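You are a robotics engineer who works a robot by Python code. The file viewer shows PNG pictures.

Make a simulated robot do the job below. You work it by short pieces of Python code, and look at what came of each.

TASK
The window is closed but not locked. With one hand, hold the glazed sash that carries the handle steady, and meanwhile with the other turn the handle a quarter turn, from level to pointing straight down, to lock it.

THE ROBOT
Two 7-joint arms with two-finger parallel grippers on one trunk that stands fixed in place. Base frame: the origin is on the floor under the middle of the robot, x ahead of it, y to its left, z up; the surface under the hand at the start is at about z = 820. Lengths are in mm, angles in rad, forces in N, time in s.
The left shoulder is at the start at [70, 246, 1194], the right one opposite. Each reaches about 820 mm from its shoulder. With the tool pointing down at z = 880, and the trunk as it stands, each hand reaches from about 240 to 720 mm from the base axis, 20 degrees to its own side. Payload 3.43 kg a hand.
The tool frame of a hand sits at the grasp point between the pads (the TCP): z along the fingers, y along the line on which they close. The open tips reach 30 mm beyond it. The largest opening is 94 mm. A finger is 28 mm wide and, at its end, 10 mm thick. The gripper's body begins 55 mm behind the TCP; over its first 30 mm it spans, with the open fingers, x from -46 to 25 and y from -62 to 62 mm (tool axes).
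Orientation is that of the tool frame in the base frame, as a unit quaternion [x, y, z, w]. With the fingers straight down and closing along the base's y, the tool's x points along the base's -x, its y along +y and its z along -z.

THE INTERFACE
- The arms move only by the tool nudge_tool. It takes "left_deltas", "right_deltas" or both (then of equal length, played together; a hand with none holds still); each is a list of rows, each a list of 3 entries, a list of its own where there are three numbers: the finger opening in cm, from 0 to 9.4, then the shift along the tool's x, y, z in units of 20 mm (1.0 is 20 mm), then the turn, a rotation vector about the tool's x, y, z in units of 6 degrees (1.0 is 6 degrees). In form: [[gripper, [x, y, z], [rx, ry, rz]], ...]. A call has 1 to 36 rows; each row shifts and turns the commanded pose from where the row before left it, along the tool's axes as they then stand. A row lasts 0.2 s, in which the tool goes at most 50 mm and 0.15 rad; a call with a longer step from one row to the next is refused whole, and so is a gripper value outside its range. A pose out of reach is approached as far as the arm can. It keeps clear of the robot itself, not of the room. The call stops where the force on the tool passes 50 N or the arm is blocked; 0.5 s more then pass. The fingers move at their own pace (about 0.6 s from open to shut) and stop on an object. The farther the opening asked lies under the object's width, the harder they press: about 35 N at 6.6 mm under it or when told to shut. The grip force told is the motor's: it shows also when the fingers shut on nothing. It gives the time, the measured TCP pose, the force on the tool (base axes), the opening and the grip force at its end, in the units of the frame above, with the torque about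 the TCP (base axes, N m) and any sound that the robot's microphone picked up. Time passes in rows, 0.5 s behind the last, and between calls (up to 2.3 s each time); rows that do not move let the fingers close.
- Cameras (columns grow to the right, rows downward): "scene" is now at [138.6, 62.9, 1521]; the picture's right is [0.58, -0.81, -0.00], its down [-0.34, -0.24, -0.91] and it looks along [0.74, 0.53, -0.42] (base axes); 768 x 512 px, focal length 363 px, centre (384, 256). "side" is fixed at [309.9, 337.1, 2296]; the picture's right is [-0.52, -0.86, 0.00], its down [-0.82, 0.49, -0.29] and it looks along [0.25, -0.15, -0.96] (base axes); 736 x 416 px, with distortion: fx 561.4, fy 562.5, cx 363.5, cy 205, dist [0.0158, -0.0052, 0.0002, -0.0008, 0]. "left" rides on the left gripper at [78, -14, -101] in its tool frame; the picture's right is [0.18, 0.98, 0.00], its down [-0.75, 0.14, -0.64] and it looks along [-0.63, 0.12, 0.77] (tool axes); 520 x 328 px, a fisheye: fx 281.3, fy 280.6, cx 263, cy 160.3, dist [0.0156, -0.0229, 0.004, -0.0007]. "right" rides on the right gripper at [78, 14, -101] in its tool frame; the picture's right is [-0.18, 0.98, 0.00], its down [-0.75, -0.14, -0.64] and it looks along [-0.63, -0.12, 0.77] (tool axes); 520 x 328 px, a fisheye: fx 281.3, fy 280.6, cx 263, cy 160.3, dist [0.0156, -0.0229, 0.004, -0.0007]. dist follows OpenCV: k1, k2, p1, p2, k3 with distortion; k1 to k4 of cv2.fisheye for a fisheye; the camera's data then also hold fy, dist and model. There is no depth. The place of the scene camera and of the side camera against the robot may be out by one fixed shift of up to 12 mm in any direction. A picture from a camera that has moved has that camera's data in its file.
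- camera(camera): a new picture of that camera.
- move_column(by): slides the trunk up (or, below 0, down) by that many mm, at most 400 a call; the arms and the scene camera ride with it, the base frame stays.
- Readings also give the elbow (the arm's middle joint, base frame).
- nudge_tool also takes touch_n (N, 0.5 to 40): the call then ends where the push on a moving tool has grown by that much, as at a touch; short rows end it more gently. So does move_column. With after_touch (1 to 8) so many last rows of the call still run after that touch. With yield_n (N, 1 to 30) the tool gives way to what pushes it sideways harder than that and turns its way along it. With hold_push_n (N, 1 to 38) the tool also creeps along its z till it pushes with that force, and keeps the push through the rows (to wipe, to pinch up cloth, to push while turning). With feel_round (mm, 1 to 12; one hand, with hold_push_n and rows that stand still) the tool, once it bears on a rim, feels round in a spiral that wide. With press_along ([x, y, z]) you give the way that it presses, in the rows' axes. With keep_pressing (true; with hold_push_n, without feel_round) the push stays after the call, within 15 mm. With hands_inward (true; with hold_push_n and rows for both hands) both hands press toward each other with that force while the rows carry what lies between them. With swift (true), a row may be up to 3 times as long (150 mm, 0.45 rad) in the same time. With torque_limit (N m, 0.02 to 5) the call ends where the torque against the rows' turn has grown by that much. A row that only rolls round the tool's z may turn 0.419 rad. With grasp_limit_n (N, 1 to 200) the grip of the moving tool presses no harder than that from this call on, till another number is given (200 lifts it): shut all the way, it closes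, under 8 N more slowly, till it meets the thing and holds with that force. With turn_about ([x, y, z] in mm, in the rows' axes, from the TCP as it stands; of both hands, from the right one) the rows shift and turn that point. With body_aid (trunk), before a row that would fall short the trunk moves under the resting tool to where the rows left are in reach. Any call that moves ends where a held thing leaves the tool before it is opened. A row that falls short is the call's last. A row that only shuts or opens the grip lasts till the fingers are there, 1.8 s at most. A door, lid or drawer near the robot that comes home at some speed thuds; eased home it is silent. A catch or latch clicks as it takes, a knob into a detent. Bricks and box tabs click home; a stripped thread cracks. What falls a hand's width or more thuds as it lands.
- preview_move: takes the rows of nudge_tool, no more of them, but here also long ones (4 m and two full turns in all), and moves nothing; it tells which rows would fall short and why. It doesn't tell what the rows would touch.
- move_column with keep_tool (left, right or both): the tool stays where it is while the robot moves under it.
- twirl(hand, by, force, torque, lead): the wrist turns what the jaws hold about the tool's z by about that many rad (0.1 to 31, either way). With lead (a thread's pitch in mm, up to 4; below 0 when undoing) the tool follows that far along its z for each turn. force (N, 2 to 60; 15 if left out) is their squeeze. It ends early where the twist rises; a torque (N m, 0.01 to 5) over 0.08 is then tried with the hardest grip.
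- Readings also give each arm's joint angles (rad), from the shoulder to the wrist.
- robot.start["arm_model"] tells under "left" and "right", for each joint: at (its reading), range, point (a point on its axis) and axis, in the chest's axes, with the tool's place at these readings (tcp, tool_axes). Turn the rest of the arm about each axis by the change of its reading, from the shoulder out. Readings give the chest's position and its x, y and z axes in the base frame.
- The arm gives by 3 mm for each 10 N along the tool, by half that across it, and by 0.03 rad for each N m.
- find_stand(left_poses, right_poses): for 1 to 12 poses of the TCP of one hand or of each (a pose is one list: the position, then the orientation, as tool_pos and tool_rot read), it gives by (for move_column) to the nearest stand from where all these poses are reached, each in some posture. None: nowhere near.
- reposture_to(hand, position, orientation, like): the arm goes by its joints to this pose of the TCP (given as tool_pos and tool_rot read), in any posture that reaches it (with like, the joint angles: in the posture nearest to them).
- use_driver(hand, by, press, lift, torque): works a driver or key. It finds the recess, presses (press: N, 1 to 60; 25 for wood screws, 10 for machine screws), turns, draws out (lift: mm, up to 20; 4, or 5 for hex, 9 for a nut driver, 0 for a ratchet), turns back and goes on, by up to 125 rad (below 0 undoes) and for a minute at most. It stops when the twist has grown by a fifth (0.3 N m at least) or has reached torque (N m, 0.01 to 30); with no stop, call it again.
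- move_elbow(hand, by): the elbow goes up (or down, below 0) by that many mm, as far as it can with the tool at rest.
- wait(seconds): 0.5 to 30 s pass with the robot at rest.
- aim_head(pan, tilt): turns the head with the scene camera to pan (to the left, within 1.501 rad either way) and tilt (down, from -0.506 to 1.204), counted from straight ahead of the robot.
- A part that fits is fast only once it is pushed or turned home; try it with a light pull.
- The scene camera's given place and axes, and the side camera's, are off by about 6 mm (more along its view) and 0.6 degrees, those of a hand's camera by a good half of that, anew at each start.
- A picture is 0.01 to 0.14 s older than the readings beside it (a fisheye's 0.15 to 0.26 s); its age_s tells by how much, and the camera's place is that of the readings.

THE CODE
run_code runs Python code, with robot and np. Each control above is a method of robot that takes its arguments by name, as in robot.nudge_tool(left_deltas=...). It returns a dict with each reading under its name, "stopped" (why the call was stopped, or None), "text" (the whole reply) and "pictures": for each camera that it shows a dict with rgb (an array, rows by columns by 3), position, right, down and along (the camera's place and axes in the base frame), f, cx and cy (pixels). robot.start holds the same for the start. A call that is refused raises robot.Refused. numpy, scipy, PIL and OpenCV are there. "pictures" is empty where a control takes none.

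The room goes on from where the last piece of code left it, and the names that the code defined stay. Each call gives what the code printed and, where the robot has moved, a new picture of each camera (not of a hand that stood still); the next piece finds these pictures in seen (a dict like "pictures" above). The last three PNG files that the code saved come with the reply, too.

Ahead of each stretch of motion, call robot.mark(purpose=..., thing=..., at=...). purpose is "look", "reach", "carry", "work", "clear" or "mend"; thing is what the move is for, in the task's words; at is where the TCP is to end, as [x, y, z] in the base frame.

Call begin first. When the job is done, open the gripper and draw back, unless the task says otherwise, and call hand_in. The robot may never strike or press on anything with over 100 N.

Request:
begin()

```text
The code runs in /workdir/runs/start0.
time: 0.0
left_tool_pos: [517.8, 247.0, 1342.0]
left_tool_rot: [0.0, 1.0, 0.0, 0.001]
left_force: [-0.2, 1.5, 0.2]
left_wrist_torque: [-0.01, 0.05, 0.01]
left_opening: 93.9
left_gripper_force: 0.1
left_joint angles: [2.765, 0.26, 0.398, 1.117, 0.38, -2.168, 0.986]
left_elbow: [198.3, 309.8, 1446.1]
right_tool_pos: [623.7, -245.8, 1219.4]
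right_tool_rot: [-0.001, 1.0, 0.0, 0.001]
right_force: [0.0, -0.7, -0.3]
right_wrist_torque: [-0.02, 0.02, -0.03]
right_opening: 94.0
right_gripper_force: 0.0
right_joint angles: [2.389, 0.045, 0.093, 0.838, 0.508, -1.888, 0.644]
right_elbow: [286.0, -258.1, 1384.9]
trunk travel left (down, up): [-774.0, 66.0]
chest position: [0.0, 0.7, 1193.9]
chest axes: [[1.0, 0.0, -0.0002], [0.0, 1.0, 0.0], [0.0002, 0.0, 1.0]]
head pan, tilt: [0.618, 0.431]
at 0 s; pictures: scene, right, left, side
```

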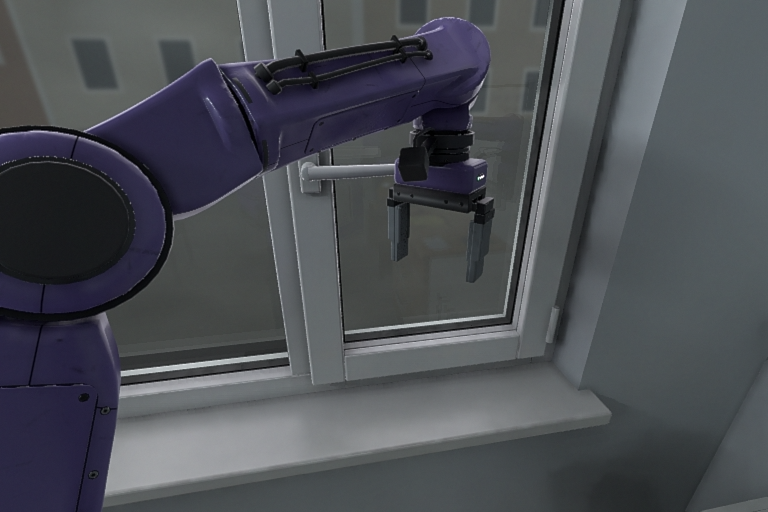

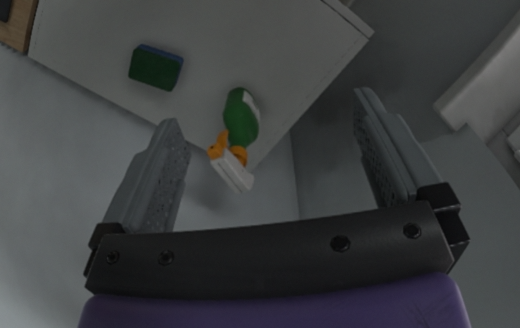

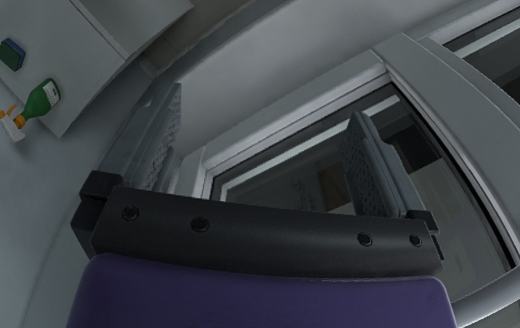

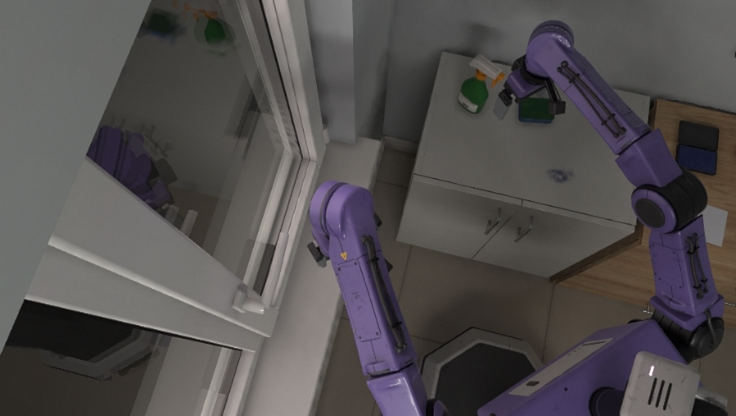

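```python
import numpy as np, cv2, json
from PIL import Image
np.set_printoptions(precision=3, suppress=True, linewidth=150)
S=robot.start
for k,v in S.items():
    if k not in('pictures',): print(k, v)
for c,p in S['pictures'].items():
    print(c,{k:v for k,v in p.items() if k!='rgb'})
def save(p,name,box=None,s=3,gain=1.0):
    im=Image.fromarray(np.clip(p['rgb'].astype(float)*gain,0,255).astype(np.uint8))
    if box: im=im.crop(box)
    im=im.resize((int(im.width*s),int(im.height*s)),Image.LANCZOS); im.save(name)
save(S['pictures']['scene'],'a.png',None,2,1.3)
save(S['pictures']['side'],'b.png',None,2,1.3)
save(S['pictures']['left'],'c.png',None,3,1.5)
```

```text
stopped None
text time: 0.0
left_tool_pos: [517.8, 247.0, 1342.0]
left_tool_rot: [0.0, 1.0, 0.0, 0.001]
left_force: [-0.2, 1.5, 0.2]
left_wrist_torque: [-0.01, 0.05, 0.01]
left_opening: 93.9
left_gripper_force: 0.1
left_joint angles: [2.765, 0.26, 0.398, 1.117, 0.38, -2.168, 0.986]
left_elbow: [198.3, 309.8, 1446.1]
right_tool_pos: [623.7, -245.8, 1219.4]
right_tool_rot: [-0.001, 1.0, 0.0, 0.001]
right_force: [0.0, -0.7, -0.3]
right_wrist_torque: [-0.02, 0.02, -0.03]
right_opening: 94.0
right_gripper_force: 0.0
right_joint angles: [2.389, 0.045, 0.093, 0.838, 0.508, -1.888, 0.644]
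right_elbow: [286.0, -258.1, 1384.9]
trunk travel left (down, up): [-774.0, 66.0]
chest position: [0.0, 0.7, 1193.9]
chest axes: [[1.0, 0.0, -0.0002], [0.0, 1.0, 0.0], [0.0002, 0.0, 1.0]]
head pan, tilt: [0.618, 0.431]
time 0.0
left_tool_pos [517.8, 247.0, 1342.0]
left_tool_rot [0.0, 1.0, 0.0, 0.001]
left_force [-0.2, 1.5, 0.2]
left_wrist_torque [-0.01, 0.05, 0.01]
left_opening 93.9
left_gripper_force 0.1
left_joint angles [2.765, 0.26, 0.398, 1.117, 0.38, -2.168, 0.986]
left_elbow [198.3, 309.8, 1446.1]
right_tool_pos [623.7, -245.8, 1219.4]
right_tool_rot [-0.001, 1.0, 0.0, 0.001]
right_force [0.0, -0.7, -0.3]
right_wrist_torque [-0.02, 0.02, -0.03]
right_opening 94.0
right_gripper_force 0.0
right_joint angles [2.389, 0.045, 0.093, 0.838, 0.508, -1.888, 0.644]
right_elbow [286.0, -258.1, 1384.9]
trunk travel left (down, up) [-774.0, 66.0]
chest position [0.0, 0.7, 1193.9]
chest axes [[1.0, 0.0, -0.0002], [0.0, 1.0, 0.0], [0.0002, 0.0, 1.0]]
head pan, tilt [0.618, 0.431]
arm_model {'left': {'at': [2.7653, 0.26005, 0.39724, 1.11684, 0.37978, -2.16787, 0.98663], 'range': [[-1.15192, 2.96706], [-0.40143, 2.56563], [-2.56563, 2.56563], [0.03491, 2.51327], [-2.86234, 2.86234], [-2.86234, 2.86234], [-3.00197, 3.00197]], 'point': [[69.8, 177.1, 0.1], [69.8, 246.3, 0.1], [100.6, 268.6, 78.2], [199.1, 309.6, 253.0], [299.6, 297.4, 298.7], [517.8, 246.7, 338.0], [517.9, 246.7, 283.0]], 'axis': [[0.0, -1.0, 0.0], [-0.9301, 0.0, 0.3673], [-0.355, -0.2571, -0.8988], [0.2727, 0.8912, -0.3626], [-0.9593, 0.2232, -0.1729], [-0.7226, -0.4783, 0.4991], [-0.0016, 0.0001, 1.0]], 'slides': [False, False, False, False, False, False, False], 'tcp': [518.1, 246.6, 148.0], 'tool_axes': [[-1.0, -0.0011, -0.0016], [-0.0011, 1.0, -0.0001], [0.0016, -0.0001, -1.0]]}, 'right': {'at': [2.38883, 0.04503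, 0.09338, 0.83758, 0.50807, -1.88897, 0.64403], 'range': [[-1.15192, 2.96706], [-0.40143, 2.56563], [-2.56563, 2.56563], [0.03491, 2.51327], [-2.86234, 2.86234], [-2.86234, 2.86234], [-3.00197, 3.00197]], 'point': [[69.8, -177.1, 0.1], [69.8, -246.3, 0.1], [129.1, -250.2, 63.4], [289.1, -256.6, 191.1], [396.6, -255.2, 219.0], [623.9, -246.3, 215.5], [623.9, -246.3, 160.5]], 'axis': [[0.0, -1.0, 0.0], [0.73, 0.0, -0.6835], [0.6828, -0.045, 0.7292], [-0.0374, 0.9946, 0.0964], [0.9991, 0.0391, -0.0153], [0.52, -0.6926, -0.4999], [0.0003, -0.0002, -1.0]], 'slides': [False, False, False, False, False, False, False], 'tcp': [623.9, -246.4, 25.5], 'tool_axes': [[-1.0, 0.0001, -0.0003], [0.0001, 1.0, -0.0002], [0.0003, -0.0002, -1.0]]}}
scene {'position': array([ 138.6,   62.9, 1521. ]), 'right': array([ 0.58 , -0.815, -0.   ]), 'down': array([-0.341, -0.242, -0.908]), 'along': array([ 0.74 ,  0.527, -0.418]), 'f': 362.6, 'cx': 384.0, 'cy': 256.0, 'age_s': 0.051}
right {'position': array([ 546.9, -229.9, 1320. ]), 'right': array([ 0.183,  0.983, -0.001]), 'down': array([ 0.754, -0.14 ,  0.641]), 'along': array([ 0.63 , -0.118, -0.767]), 'f': 281.3, 'cx': 263.0, 'cy': 160.3, 'fy': 280.6, 'dist': array([ 0.016, -0.023,  0.004, -0.001]), 'model': 'fisheye', 'age_s': 0.231}
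left {'position': array([ 439.3,  231.9, 1442. ]), 'right': array([-0.186,  0.983,  0.   ]), 'down': array([0.752, 0.142, 0.644]), 'along': array([ 0.633,  0.12 , -0.765]), 'f': 281.3, 'cx': 263.0, 'cy': 160.3, 'fy': 280.6, 'dist': array([ 0.016, -0.023,  0.004, -0.001]), 'model': 'fisheye', 'age_s': 0.198}
side {'position': array([ 309.9,  337.1, 2296. ]), 'right': array([-0.515, -0.857,  0.   ]), 'down': array([-0.821,  0.494, -0.287]), 'along': array([ 0.246, -0.148, -0.958]), 'f': 561.4, 'cx': 363.5, 'cy': 205.0, 'fy': 562.5, 'dist': array([ 0.016, -0.005,  0.   , -0.001,  0.   ]), 'model': 'radial', 'age_s': 0.109}
at 0 s; pictures: a.png, b.png, c.png
```

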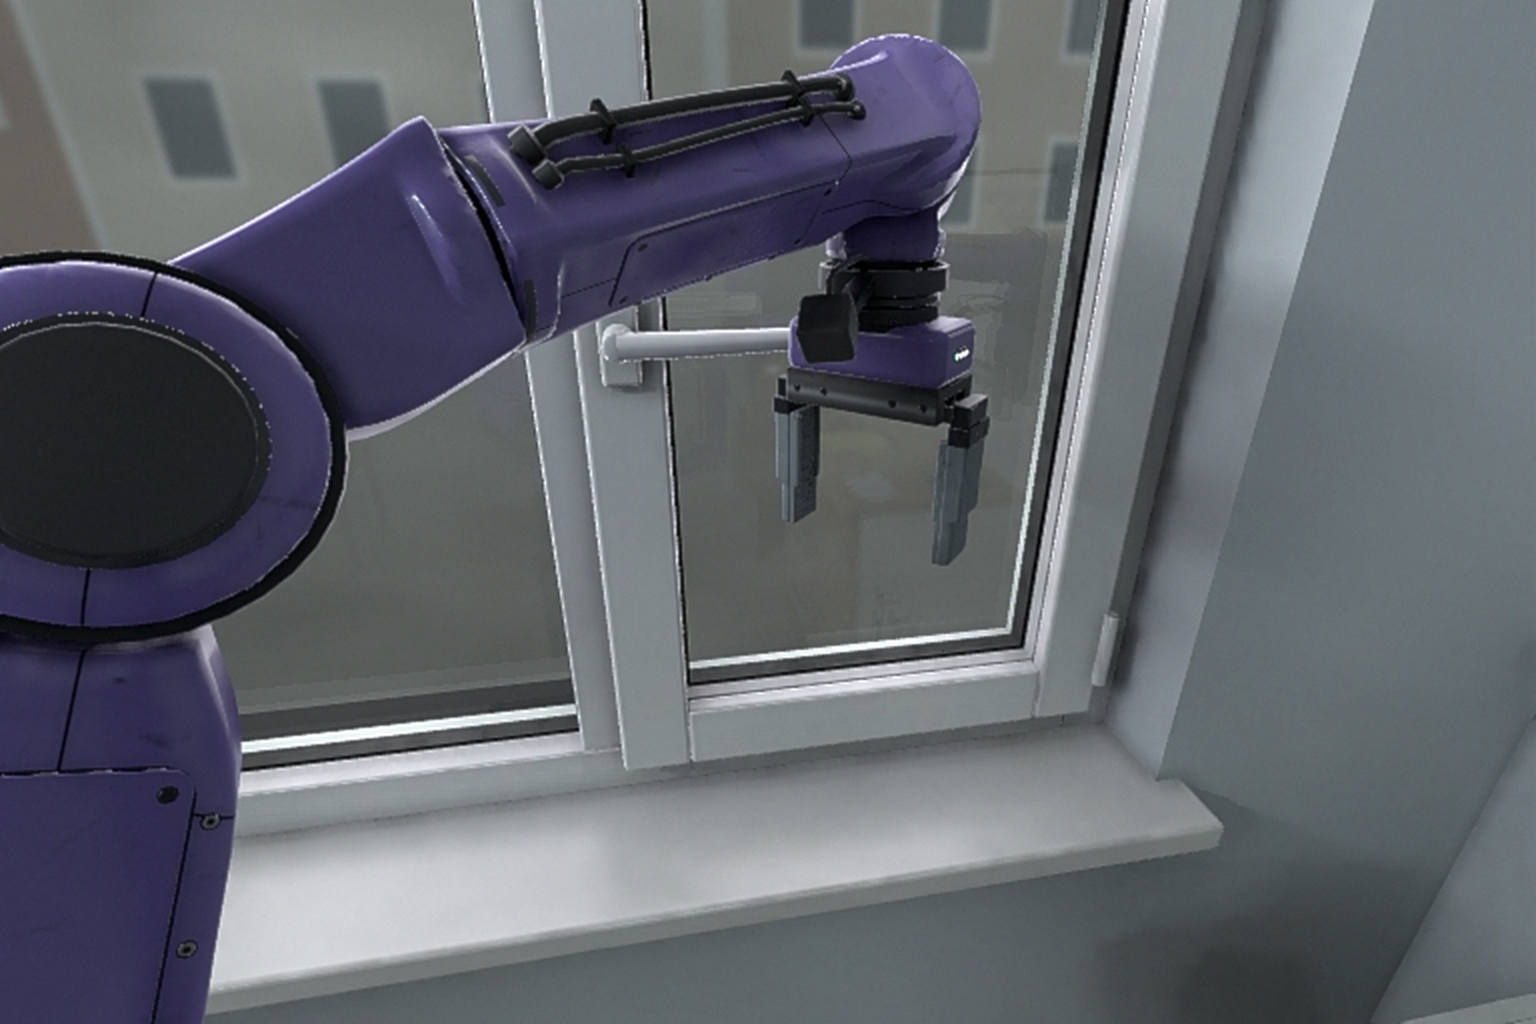

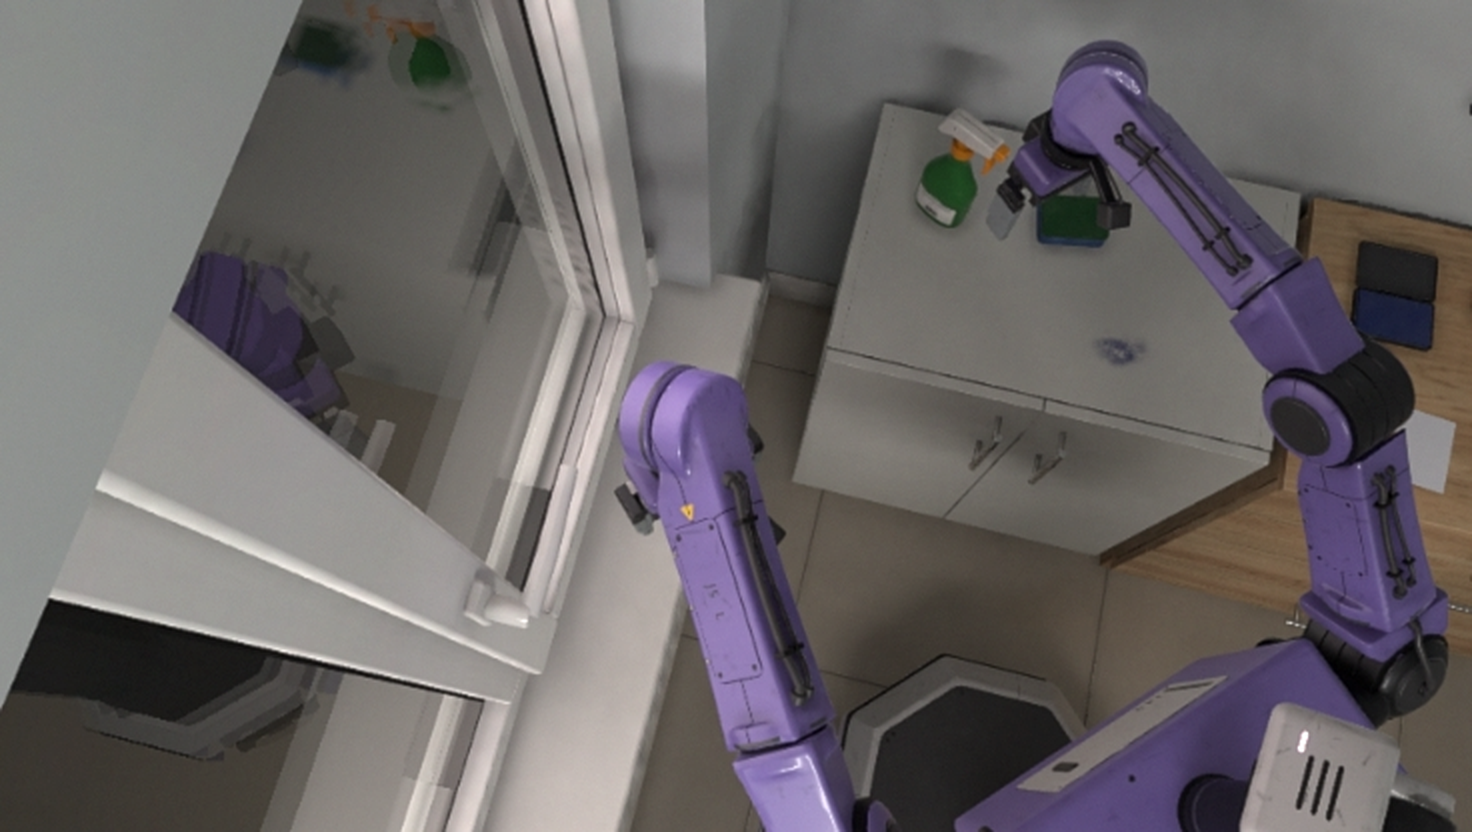

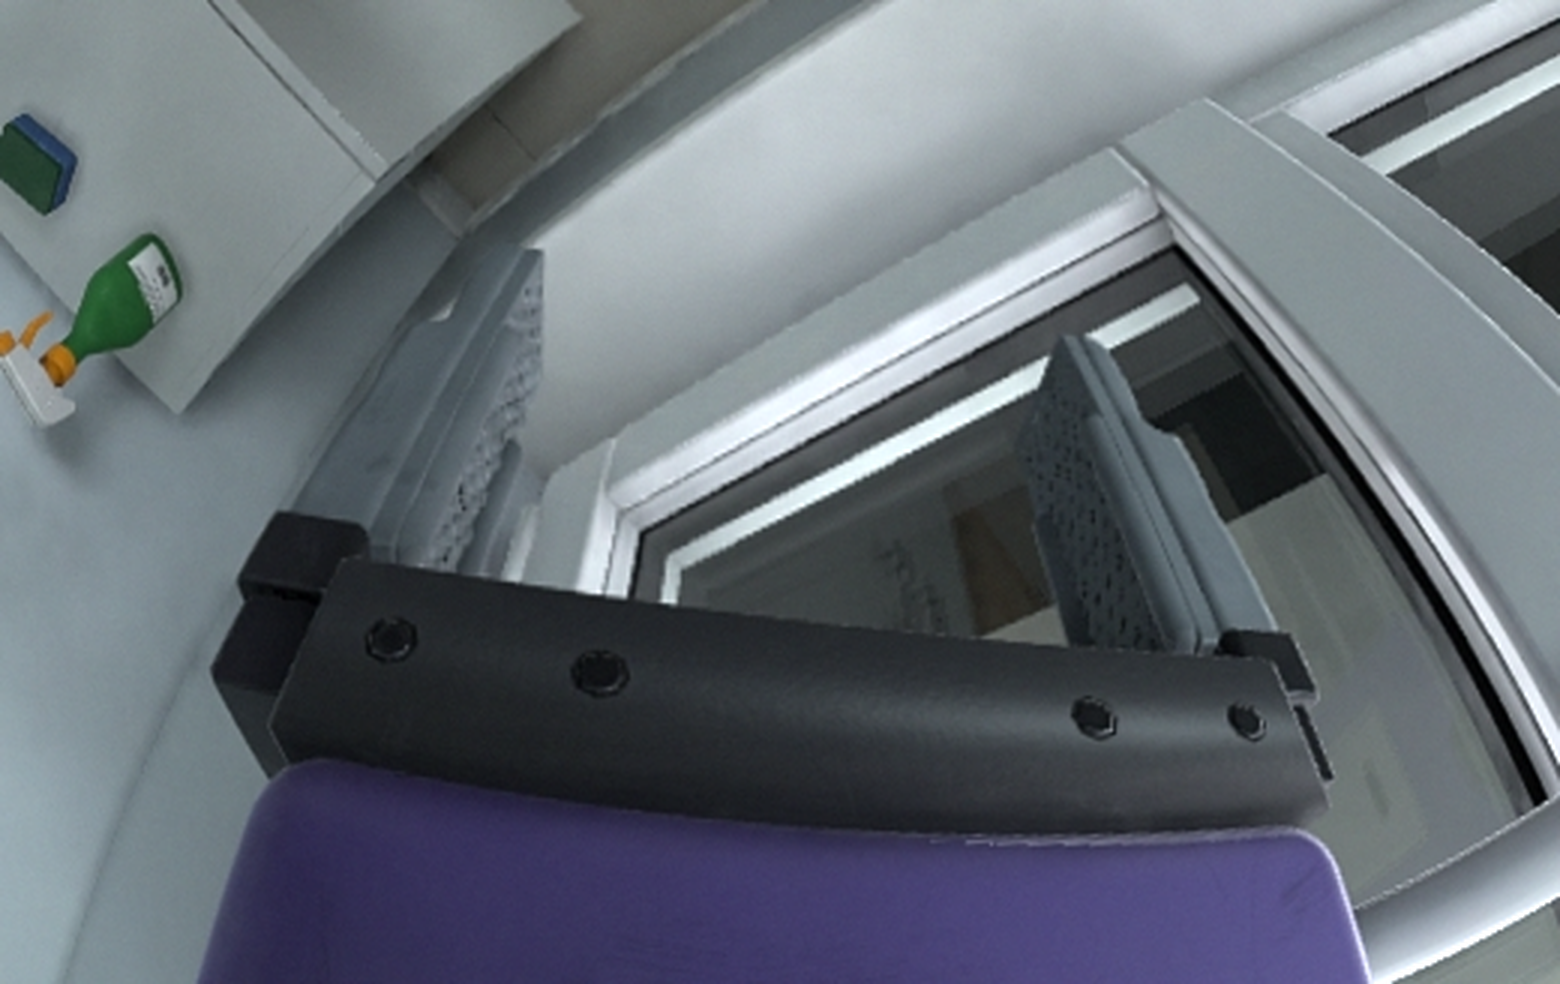

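```python
def avg(cam,n=6):
    ps=[robot.camera(camera=cam)['pictures'][cam] for _ in range(n)]
    p=dict(ps[-1]); p['rgb']=np.mean([q['rgb'].astype(float) for q in ps],0); return p
P0={c:avg(c) for c in ['scene','side','left','right']}
from PIL import ImageDraw
def crop(p,name,box,s=8,gain=1.3,marks=None,step=10):
    im=Image.fromarray(np.clip(p['rgb'].astype(float)*gain,0,255).astype(np.uint8)).crop(box)
    im=im.resize((int(im.width*s),int(im.height*s)),Image.BICUBIC); d=ImageDraw.Draw(im)
    for x in range((box[0]//step+1)*step,box[2],step):
        X=(x-box[0]+.5)*s; d.line([(X,0),(X,8)],fill=(255,255,0)); d.text((X+2,8),str(x),fill=(255,255,0))
    for y in range((box[1]//step+1)*step,box[3],step):
        Y=(y-box[1]+.5)*s; d.line([(0,Y),(8,Y)],fill=(255,255,0)); d.text((10,Y-5),str(y),fill=(255,255,0))
    if marks is not None:
        for m in marks:
            X=(m[0]-box[0]+.5)*s;Y=(m[1]-box[1]+.5)*s; d.ellipse([X-2,Y-2,X+2,Y+2],fill=(255,0,0))
    im.save(name)
crop(P0['scene'],'a.png',(280,135,420,215),10)
crop(P0['side'],'b.png',(210,210,330,360),8)
crop(P0['scene'],'c.png',(280,290,630,440),4)
```

```text
at 0 s; pictures: a.png, b.png, c.png
```

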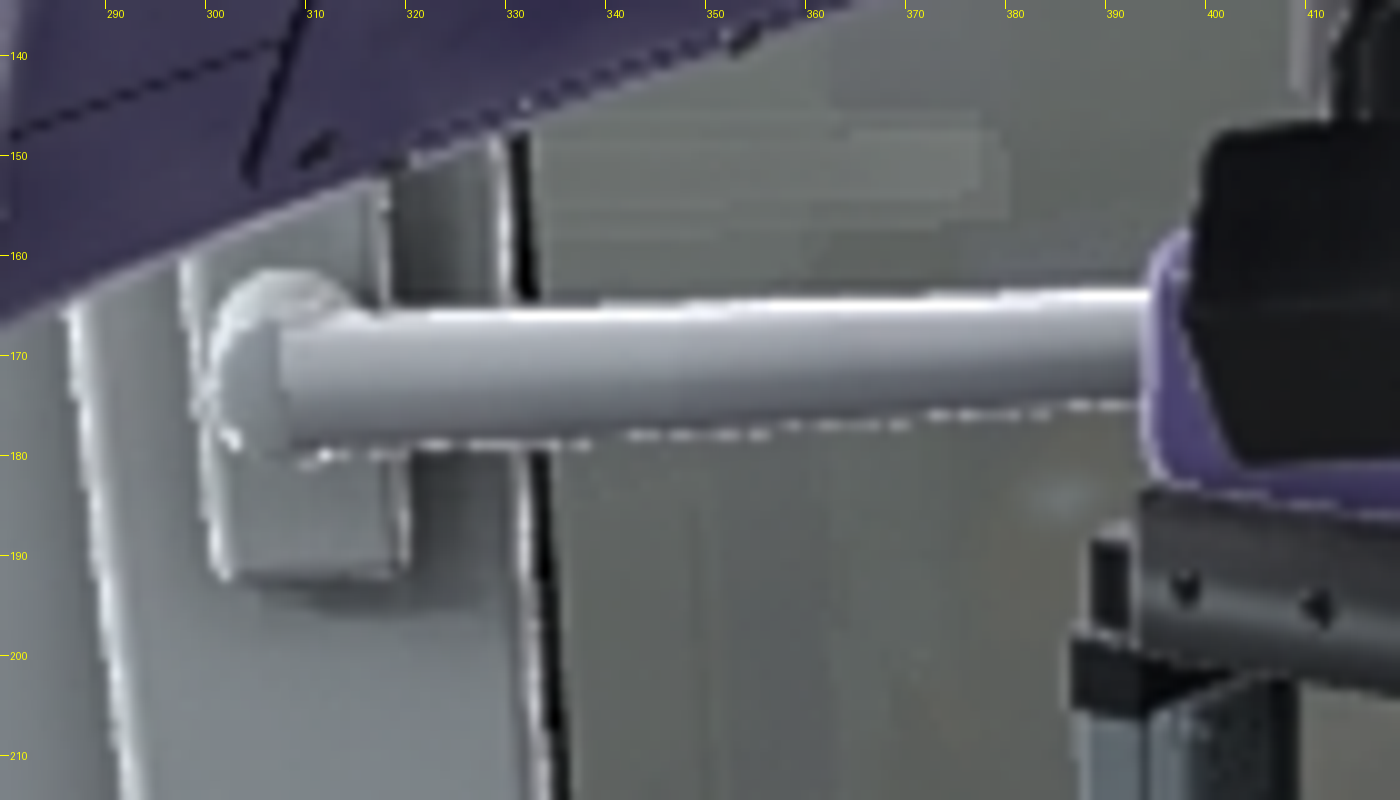

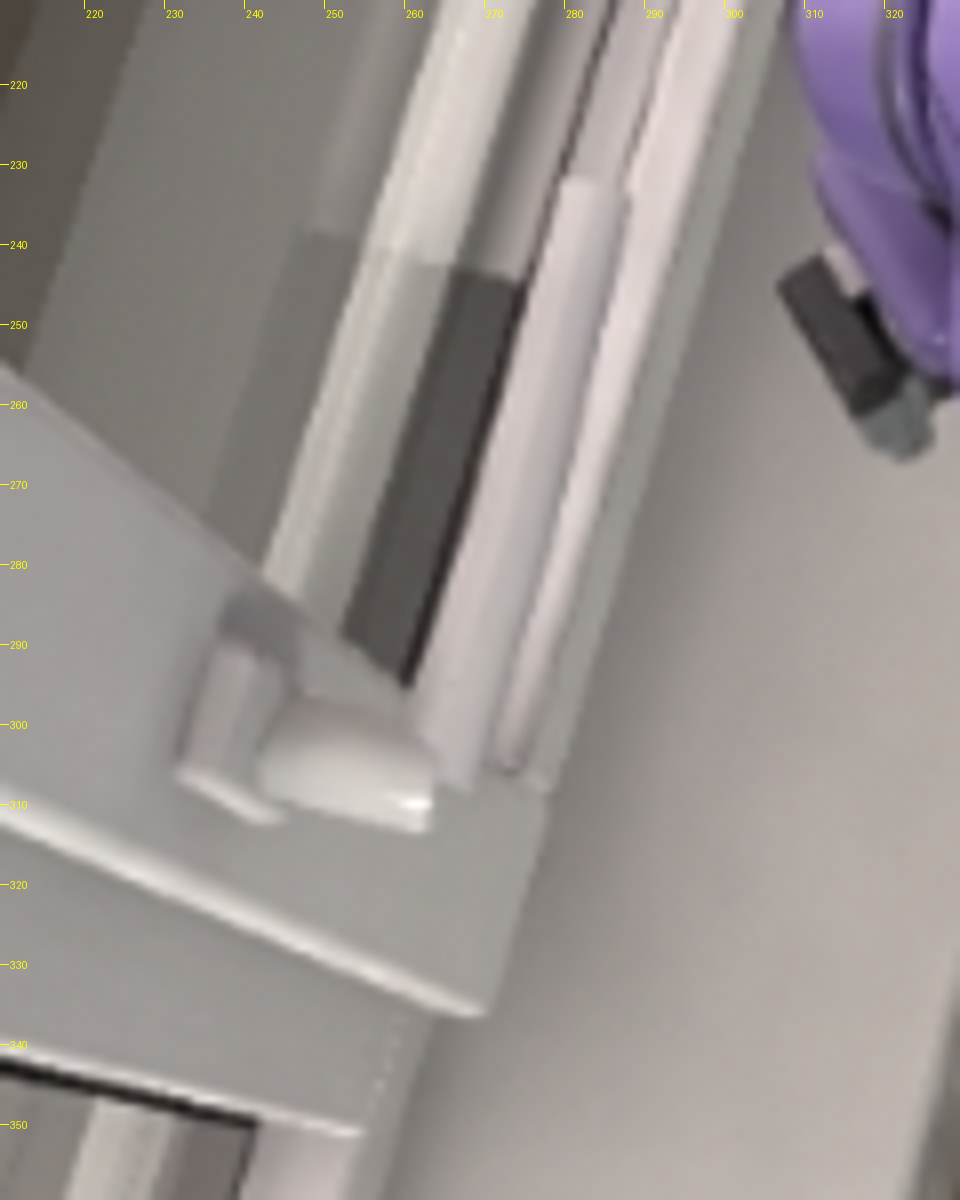

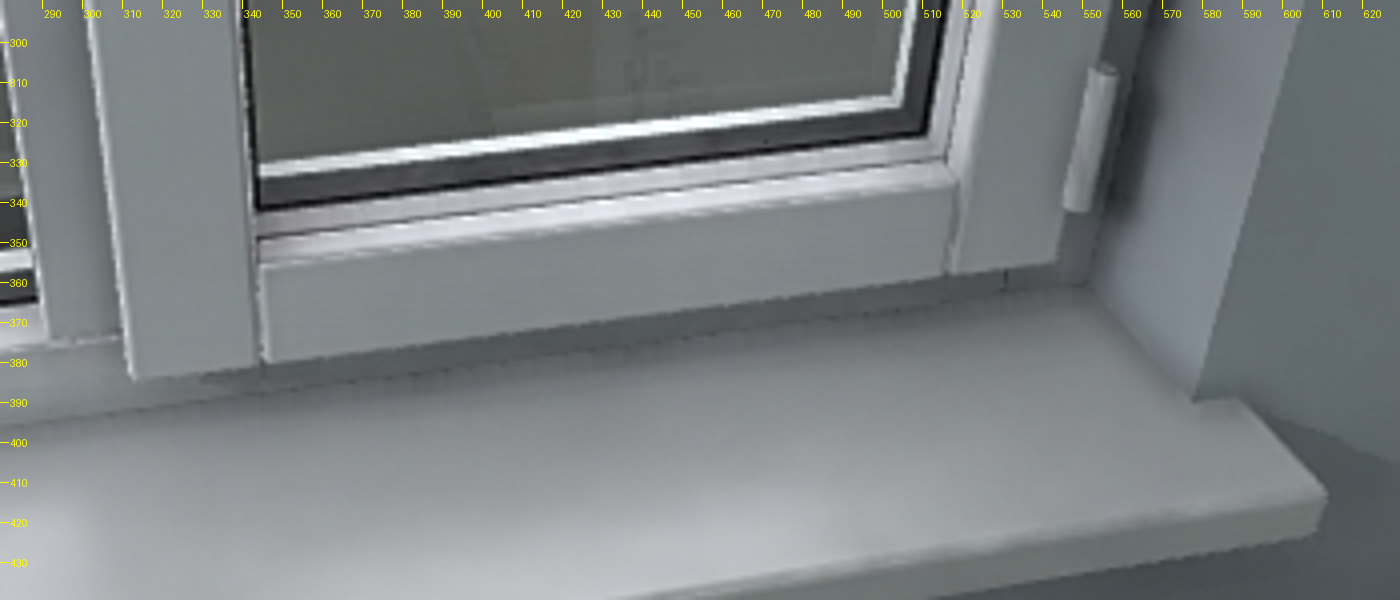

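```python
from scipy.spatial.transform import Rotation as Rot, Slerp
def Kof(p): return np.array([[p['f'],0,p['cx']],[0,p.get('fy',p['f']),p['cy']],[0,0,1.]])
def Rof(p): return np.array([p['right'],p['down'],p['along']]).T
def ray(p,uv):
    K=Kof(p); a=np.array([[uv]],float)
    m=p.get('model')
    if m=='fisheye': x=cv2.fisheye.undistortPoints(a,K,np.array(p['dist'],float))[0,0]
    elif m=='radial': x=cv2.undistortPoints(a,K,np.array(p['dist'],float))[0,0]
    else: x=(np.array(uv)-[p['cx'],p['cy']])/p['f']
    d=Rof(p)@np.array([x[0],x[1],1]); return np.array(p['position'],float),d/np.linalg.norm(d)
def proj(p,X):
    X=np.atleast_2d(np.array(X,float)); c=(X-p['position'])@Rof(p); K=Kof(p); m=p.get('model')
    if m=='fisheye': return cv2.fisheye.projectPoints(c[None],np.zeros(3),np.zeros(3),K,np.array(p['dist'],float))[0][0]
    if m=='radial': return cv2.projectPoints(c,np.zeros(3),np.zeros(3),K,np.array(p['dist'],float))[0][:,0]
    return c[:,:2]/c[:,2:]*p['f']+[p['cx'],p['cy']]
def tri(*obs):
    A=np.zeros((3,3));b=np.zeros(3);rs=[ray(p,uv) for p,uv in obs]
    for o,d in rs:
        M=np.eye(3)-np.outer(d,d);A+=M;b+=M@o
    X=np.linalg.solve(A,b); return X,[round(float(np.linalg.norm(np.cross(X-o,d))),1) for o,d in rs]
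def onplane(p,uv,p0,n):
    o,d=ray(p,uv); return o+d*((np.array(p0)-o)@n)/(d@n)
sc,sd,lf=P0['scene'],P0['side'],P0['left']
print('sash BL',tri((sc,(312.5,384)),(sd,(270,336.5))), tri((sc,(312.5,384)),(sd,(270,336.5)),(lf,(401.5,32.5))))
print('stile joint bottom',tri((sc,(345,380)),(sd,(278,309))),tri((sc,(345,380)),(sd,(278,309)),(lf,(371.5,48.5))))
print('sash BR joint top',tri((sc,(518,335)),(sd,(316,161))))
print('sill corner',tri((sc,(611,412)),(sd,(381,140))))
print('reveal',tri((sc,(578,390)),(sd,(355,143))))
print('hub front',tri((sc,(308.5,172.5)),(sd,(265,306))))
print('rose BL',tri((sc,(302,192)),(sd,(244,312))))
crop(P0['side'],'b.png',(280,90,400,200),8)
crop(P0['left'],'c.png',(340,0,520,328),4,1.5)
save(P0['right'],'a.png',None,3,1.5)
```

```text
sash BL (array([ 484.728,  474.249, 1015.883]), [0.5, 0.5]) (array([ 485.748,  473.425, 1012.737]), [2.9, 0.9, 3.7])
stile joint bottom (array([ 528.222,  430.635, 1016.177]), [1.0, 1.0]) (array([ 528.668,  429.723, 1014.549]), [2.3, 0.7, 2.6])
sash BR joint top (array([ 771.075,  187.809, 1078.109]), [0.6, 0.6])
sill corner (array([770.936,   6.729, 985.564]), [1.7, 1.7])
reveal (array([799.654,  65.904, 981.058]), [2.1, 2.1])
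hub front (array([ 471.505,  417.441, 1422.292]), [3.0, 3.0])
rose BL (array([ 487.644,  453.056, 1387.347]), [2.1, 2.1])
at 0 s; pictures: b.png, c.png, a.png
```

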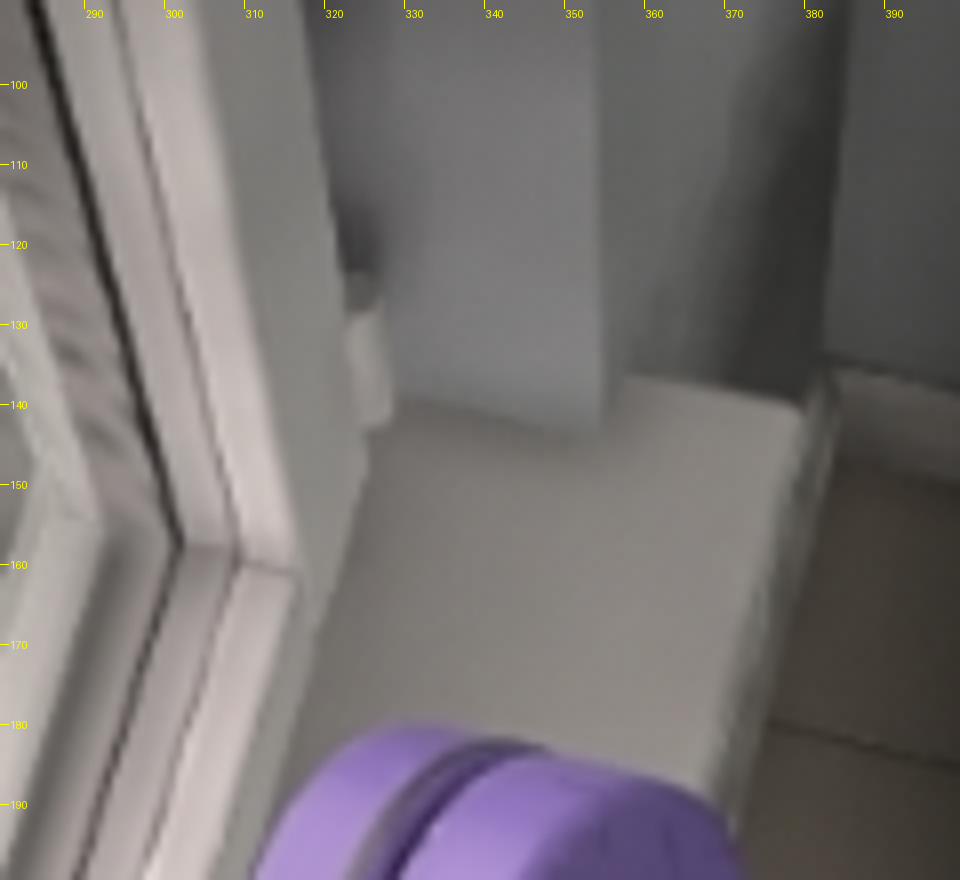

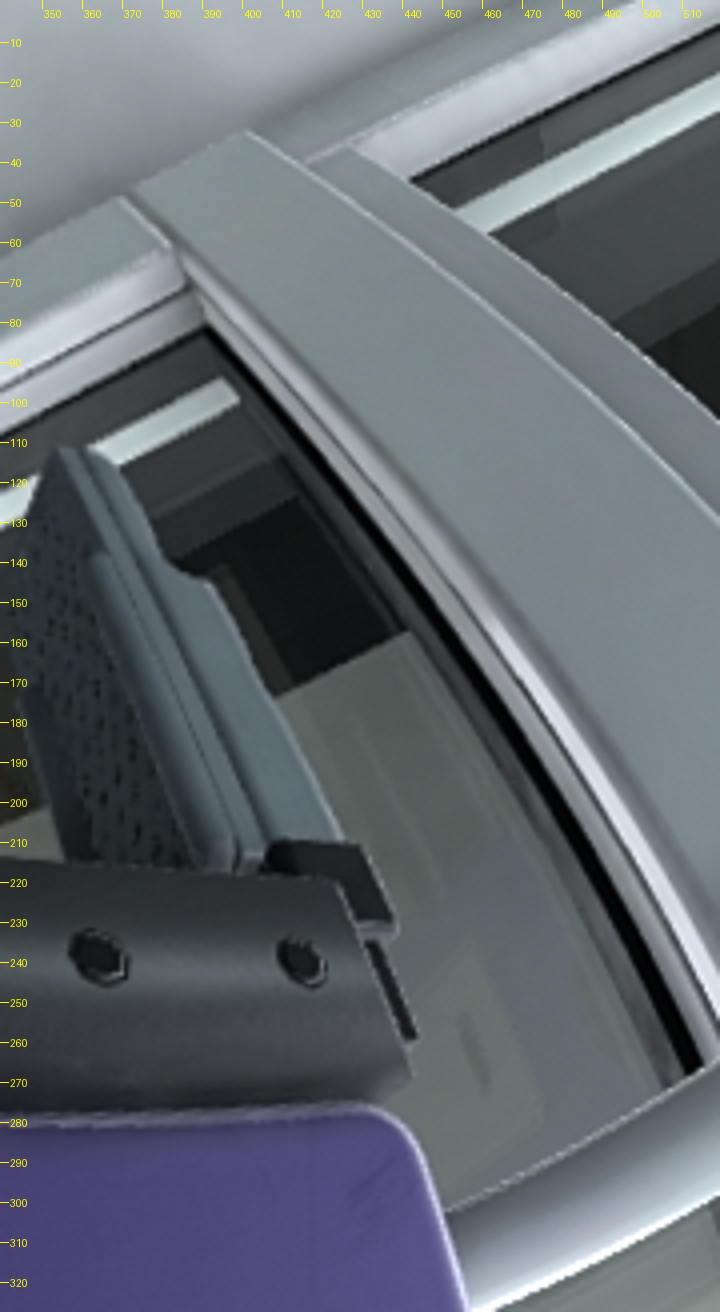

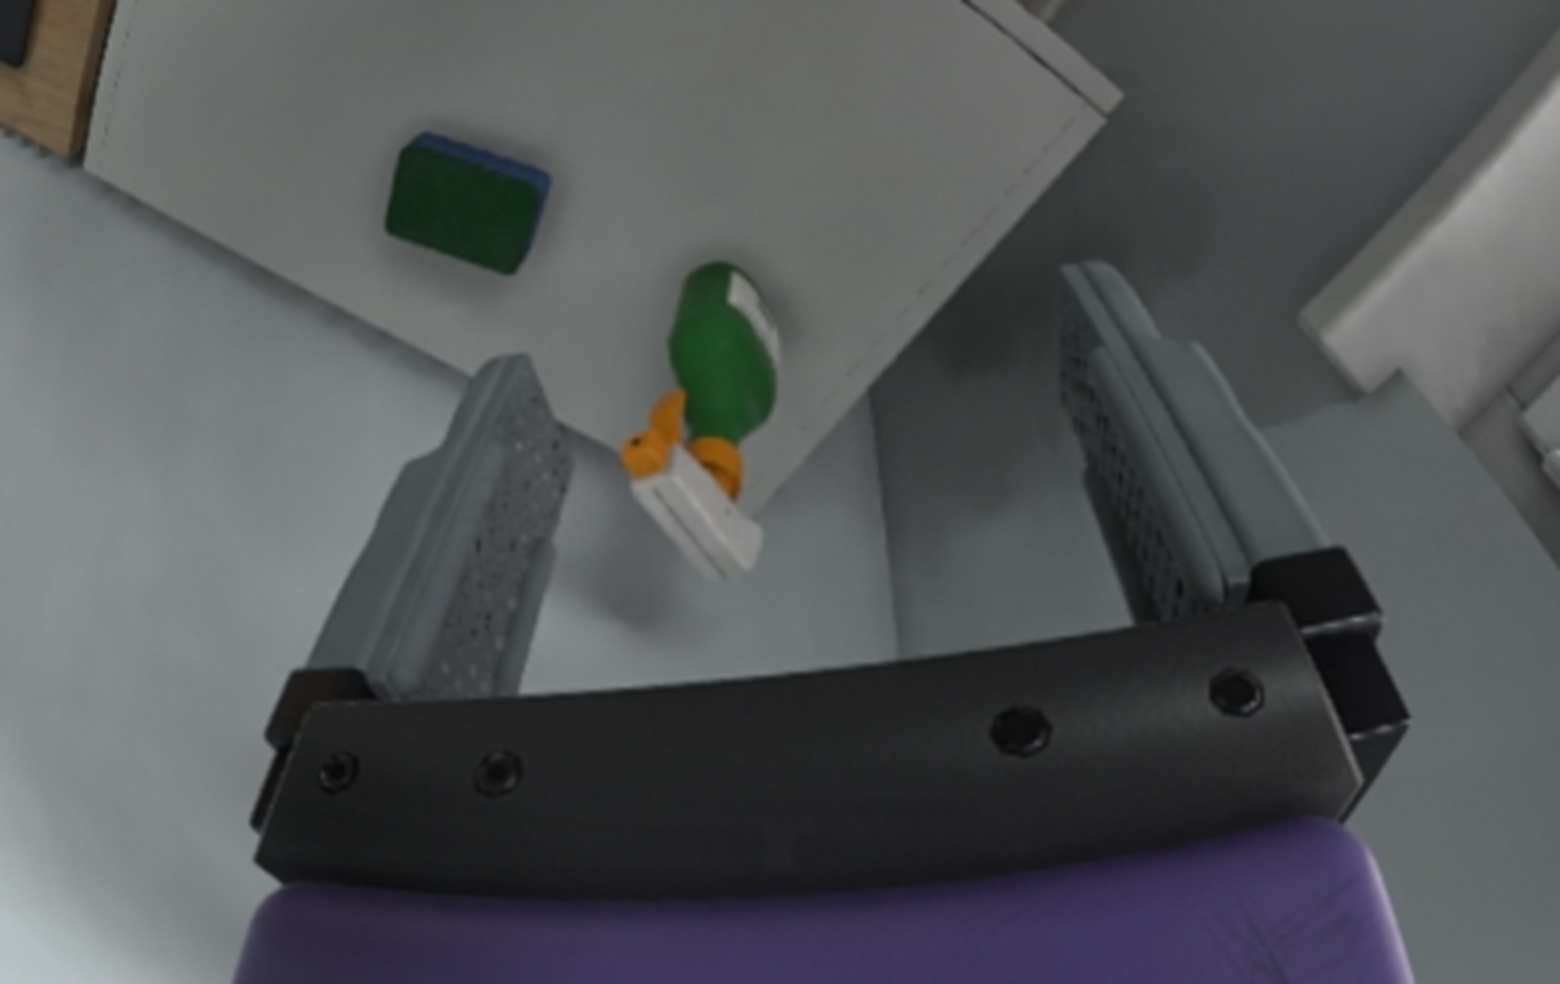

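```python
from scipy.optimize import least_squares
U=np.array([1,-1,0])/2**.5; N=np.array([1,1,0])/2**.5; Z=np.array([0,0,1.])
def W(u,n,z): return u*U+n*N+z*Z
def toW(p): p=np.array(p); return np.array([p@U,p@N,p@Z]).T
# lever
for uv in [(283.5,232),(265.5,307),(274,270)]: print('side lever',toW(onplane(sd,uv,[0,0,1422],Z)))
for uv in [(308.5,172.5),(350,171.5),(390,169.3),(350,164.7),(350,178.4)]: print('scene lever',toW(onplane(sc,uv,W(0,628.6,0),N)))
for uv in [(480,286),(490,313),(510,269),(516,300)]: print('left lever',toW(onplane(lf,uv,W(0,628.6,0),N)))
for uv in [(286.5,166),(292,214),(302,300),(311,380),(331,155),(333,200),(341,300),(344,350),(268,5),(322,5)]: print('stile',toW(onplane(sc,uv,W(0,678,0),N)))
AM=S['arm_model']
def fk(side,q,chest=np.array(S['chest position'])):
    m=AM[side]; R=np.eye(3); t=np.zeros(3); pts=[]
    for i in range(7):
        p=np.array(m['point'][i]);a=np.array(m['axis'][i]);a=a/np.linalg.norm(a)
        pts.append(R@p+t+chest)
        Ri=Rot.from_rotvec(a*(q[i]-m['at'][i])).as_matrix()
        t=R@(p-Ri@p)+t; R=R@Ri
    return R@np.array(m['tcp'])+t+chest, R@np.array(m['tool_axes']).T, np.array(pts)
def ik(side,p,Rm,q0,w=3):
    rg=np.array(AM[side]['range'])
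    def f(q):
        pp,RR,_=fk(side,q); return np.r_[pp-p,300*Rot.from_matrix(RR@Rm.T).as_rotvec(),w*(q-q0)]
    r=least_squares(f,np.clip(q0,rg[:,0]+1e-3,rg[:,1]-1e-3),bounds=(rg[:,0],rg[:,1])); return r.x,np.linalg.norm(r.fun[:6])
for e in [0.035,0.2,0.4,0.5,0.6,0.7,0.84,2.5]:
    q=np.array(AM['right']['at']);q[3]=e;_,_,pts=fk('right',q);print(e,np.linalg.norm(pts[5]-pts[1]))
def frame(z,x):
    z=np.array(z,float);z/=np.linalg.norm(z);x=np.array(x,float);x-=z*(x@z);x/=np.linalg.norm(x);return np.array([x,np.cross(z,x),z]).T
def pose(p,Rm): return [float(v) for v in np.r_[p,Rot.from_matrix(Rm).as_quat()]]
Lp=[pose(W(38+75*np.cos(a),628,1422-75*np.sin(a)),frame(N,U*np.cos(a)-Z*np.sin(a))) for a in np.radians([0,30,60,90])]
print(robot.find_stand(left_poses=Lp,right_poses=[pose(W(38,650,1140),frame(N,-Z))])['text'])
print(robot.find_stand(left_poses=Lp)['text'])
# finger tips overlay
Rl=Rot.from_quat(S['left_tool_rot']).as_matrix();pl=np.array(S['left_tool_pos'])
tips=[pl+Rl@np.array([x,y,30]) for x in(-14,14) for y in(-57,-47,47,57)]
crop(sc,'a.png',(375,190,505,295),9,1.5,proj(sc,tips))
Rr=Rot.from_quat(S['right_tool_rot']).as_matrix();pr=np.array(S['right_tool_pos'])
tips+= [pr+Rr@np.array([x,y,30]) for x in(-14,14) for y in(-57,-47,47,57)]
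crop(sd,'b.png',(295,70,540,280),5,1.5,proj(sd,tips))
```

```text
side lever [ 160.531  634.223 1422.   ]
side lever [  39.98   627.655 1422.   ]
side lever [  98.113  631.419 1422.   ]
scene lever [  35.236  628.6   1422.017]
scene lever [  89.458  628.6   1421.466]
scene lever [ 143.561  628.6   1422.575]
scene lever [  89.808  628.6   1430.38 ]
scene lever [  89.098  628.6   1412.279]
left lever [ 120.903  628.6   1405.451]
left lever [ 120.643  628.6   1421.554]
left lever [ 102.164  628.6   1405.203]
left lever [ 105.435  628.6   1422.234]
stile [   3.63  678.   1422.15]
stile [   3.872  678.    1351.098]
stile [   4.622  678.    1200.81 ]
stile [   4.944  678.    1026.051]
stile [  66.958  678.    1435.65 ]
stile [  65.938  678.    1369.707]
stile [  69.234  678.    1194.197]
stile [  69.427  678.    1087.544]
stile [   2.92   678.    1612.473]
stile [  66.9    678.    1614.336]
0.035 624.9586538482705
0.2 626.8364988444729
0.4 623.4263505017764
0.5 619.3929997725683
0.6 613.8198078822745
0.7 606.7209339596936
0.84 594.2544617248943
2.5 256.6466614154985
by: None
by: 0.0
at 0 s; pictures: scene, side, a.png, b.png
```

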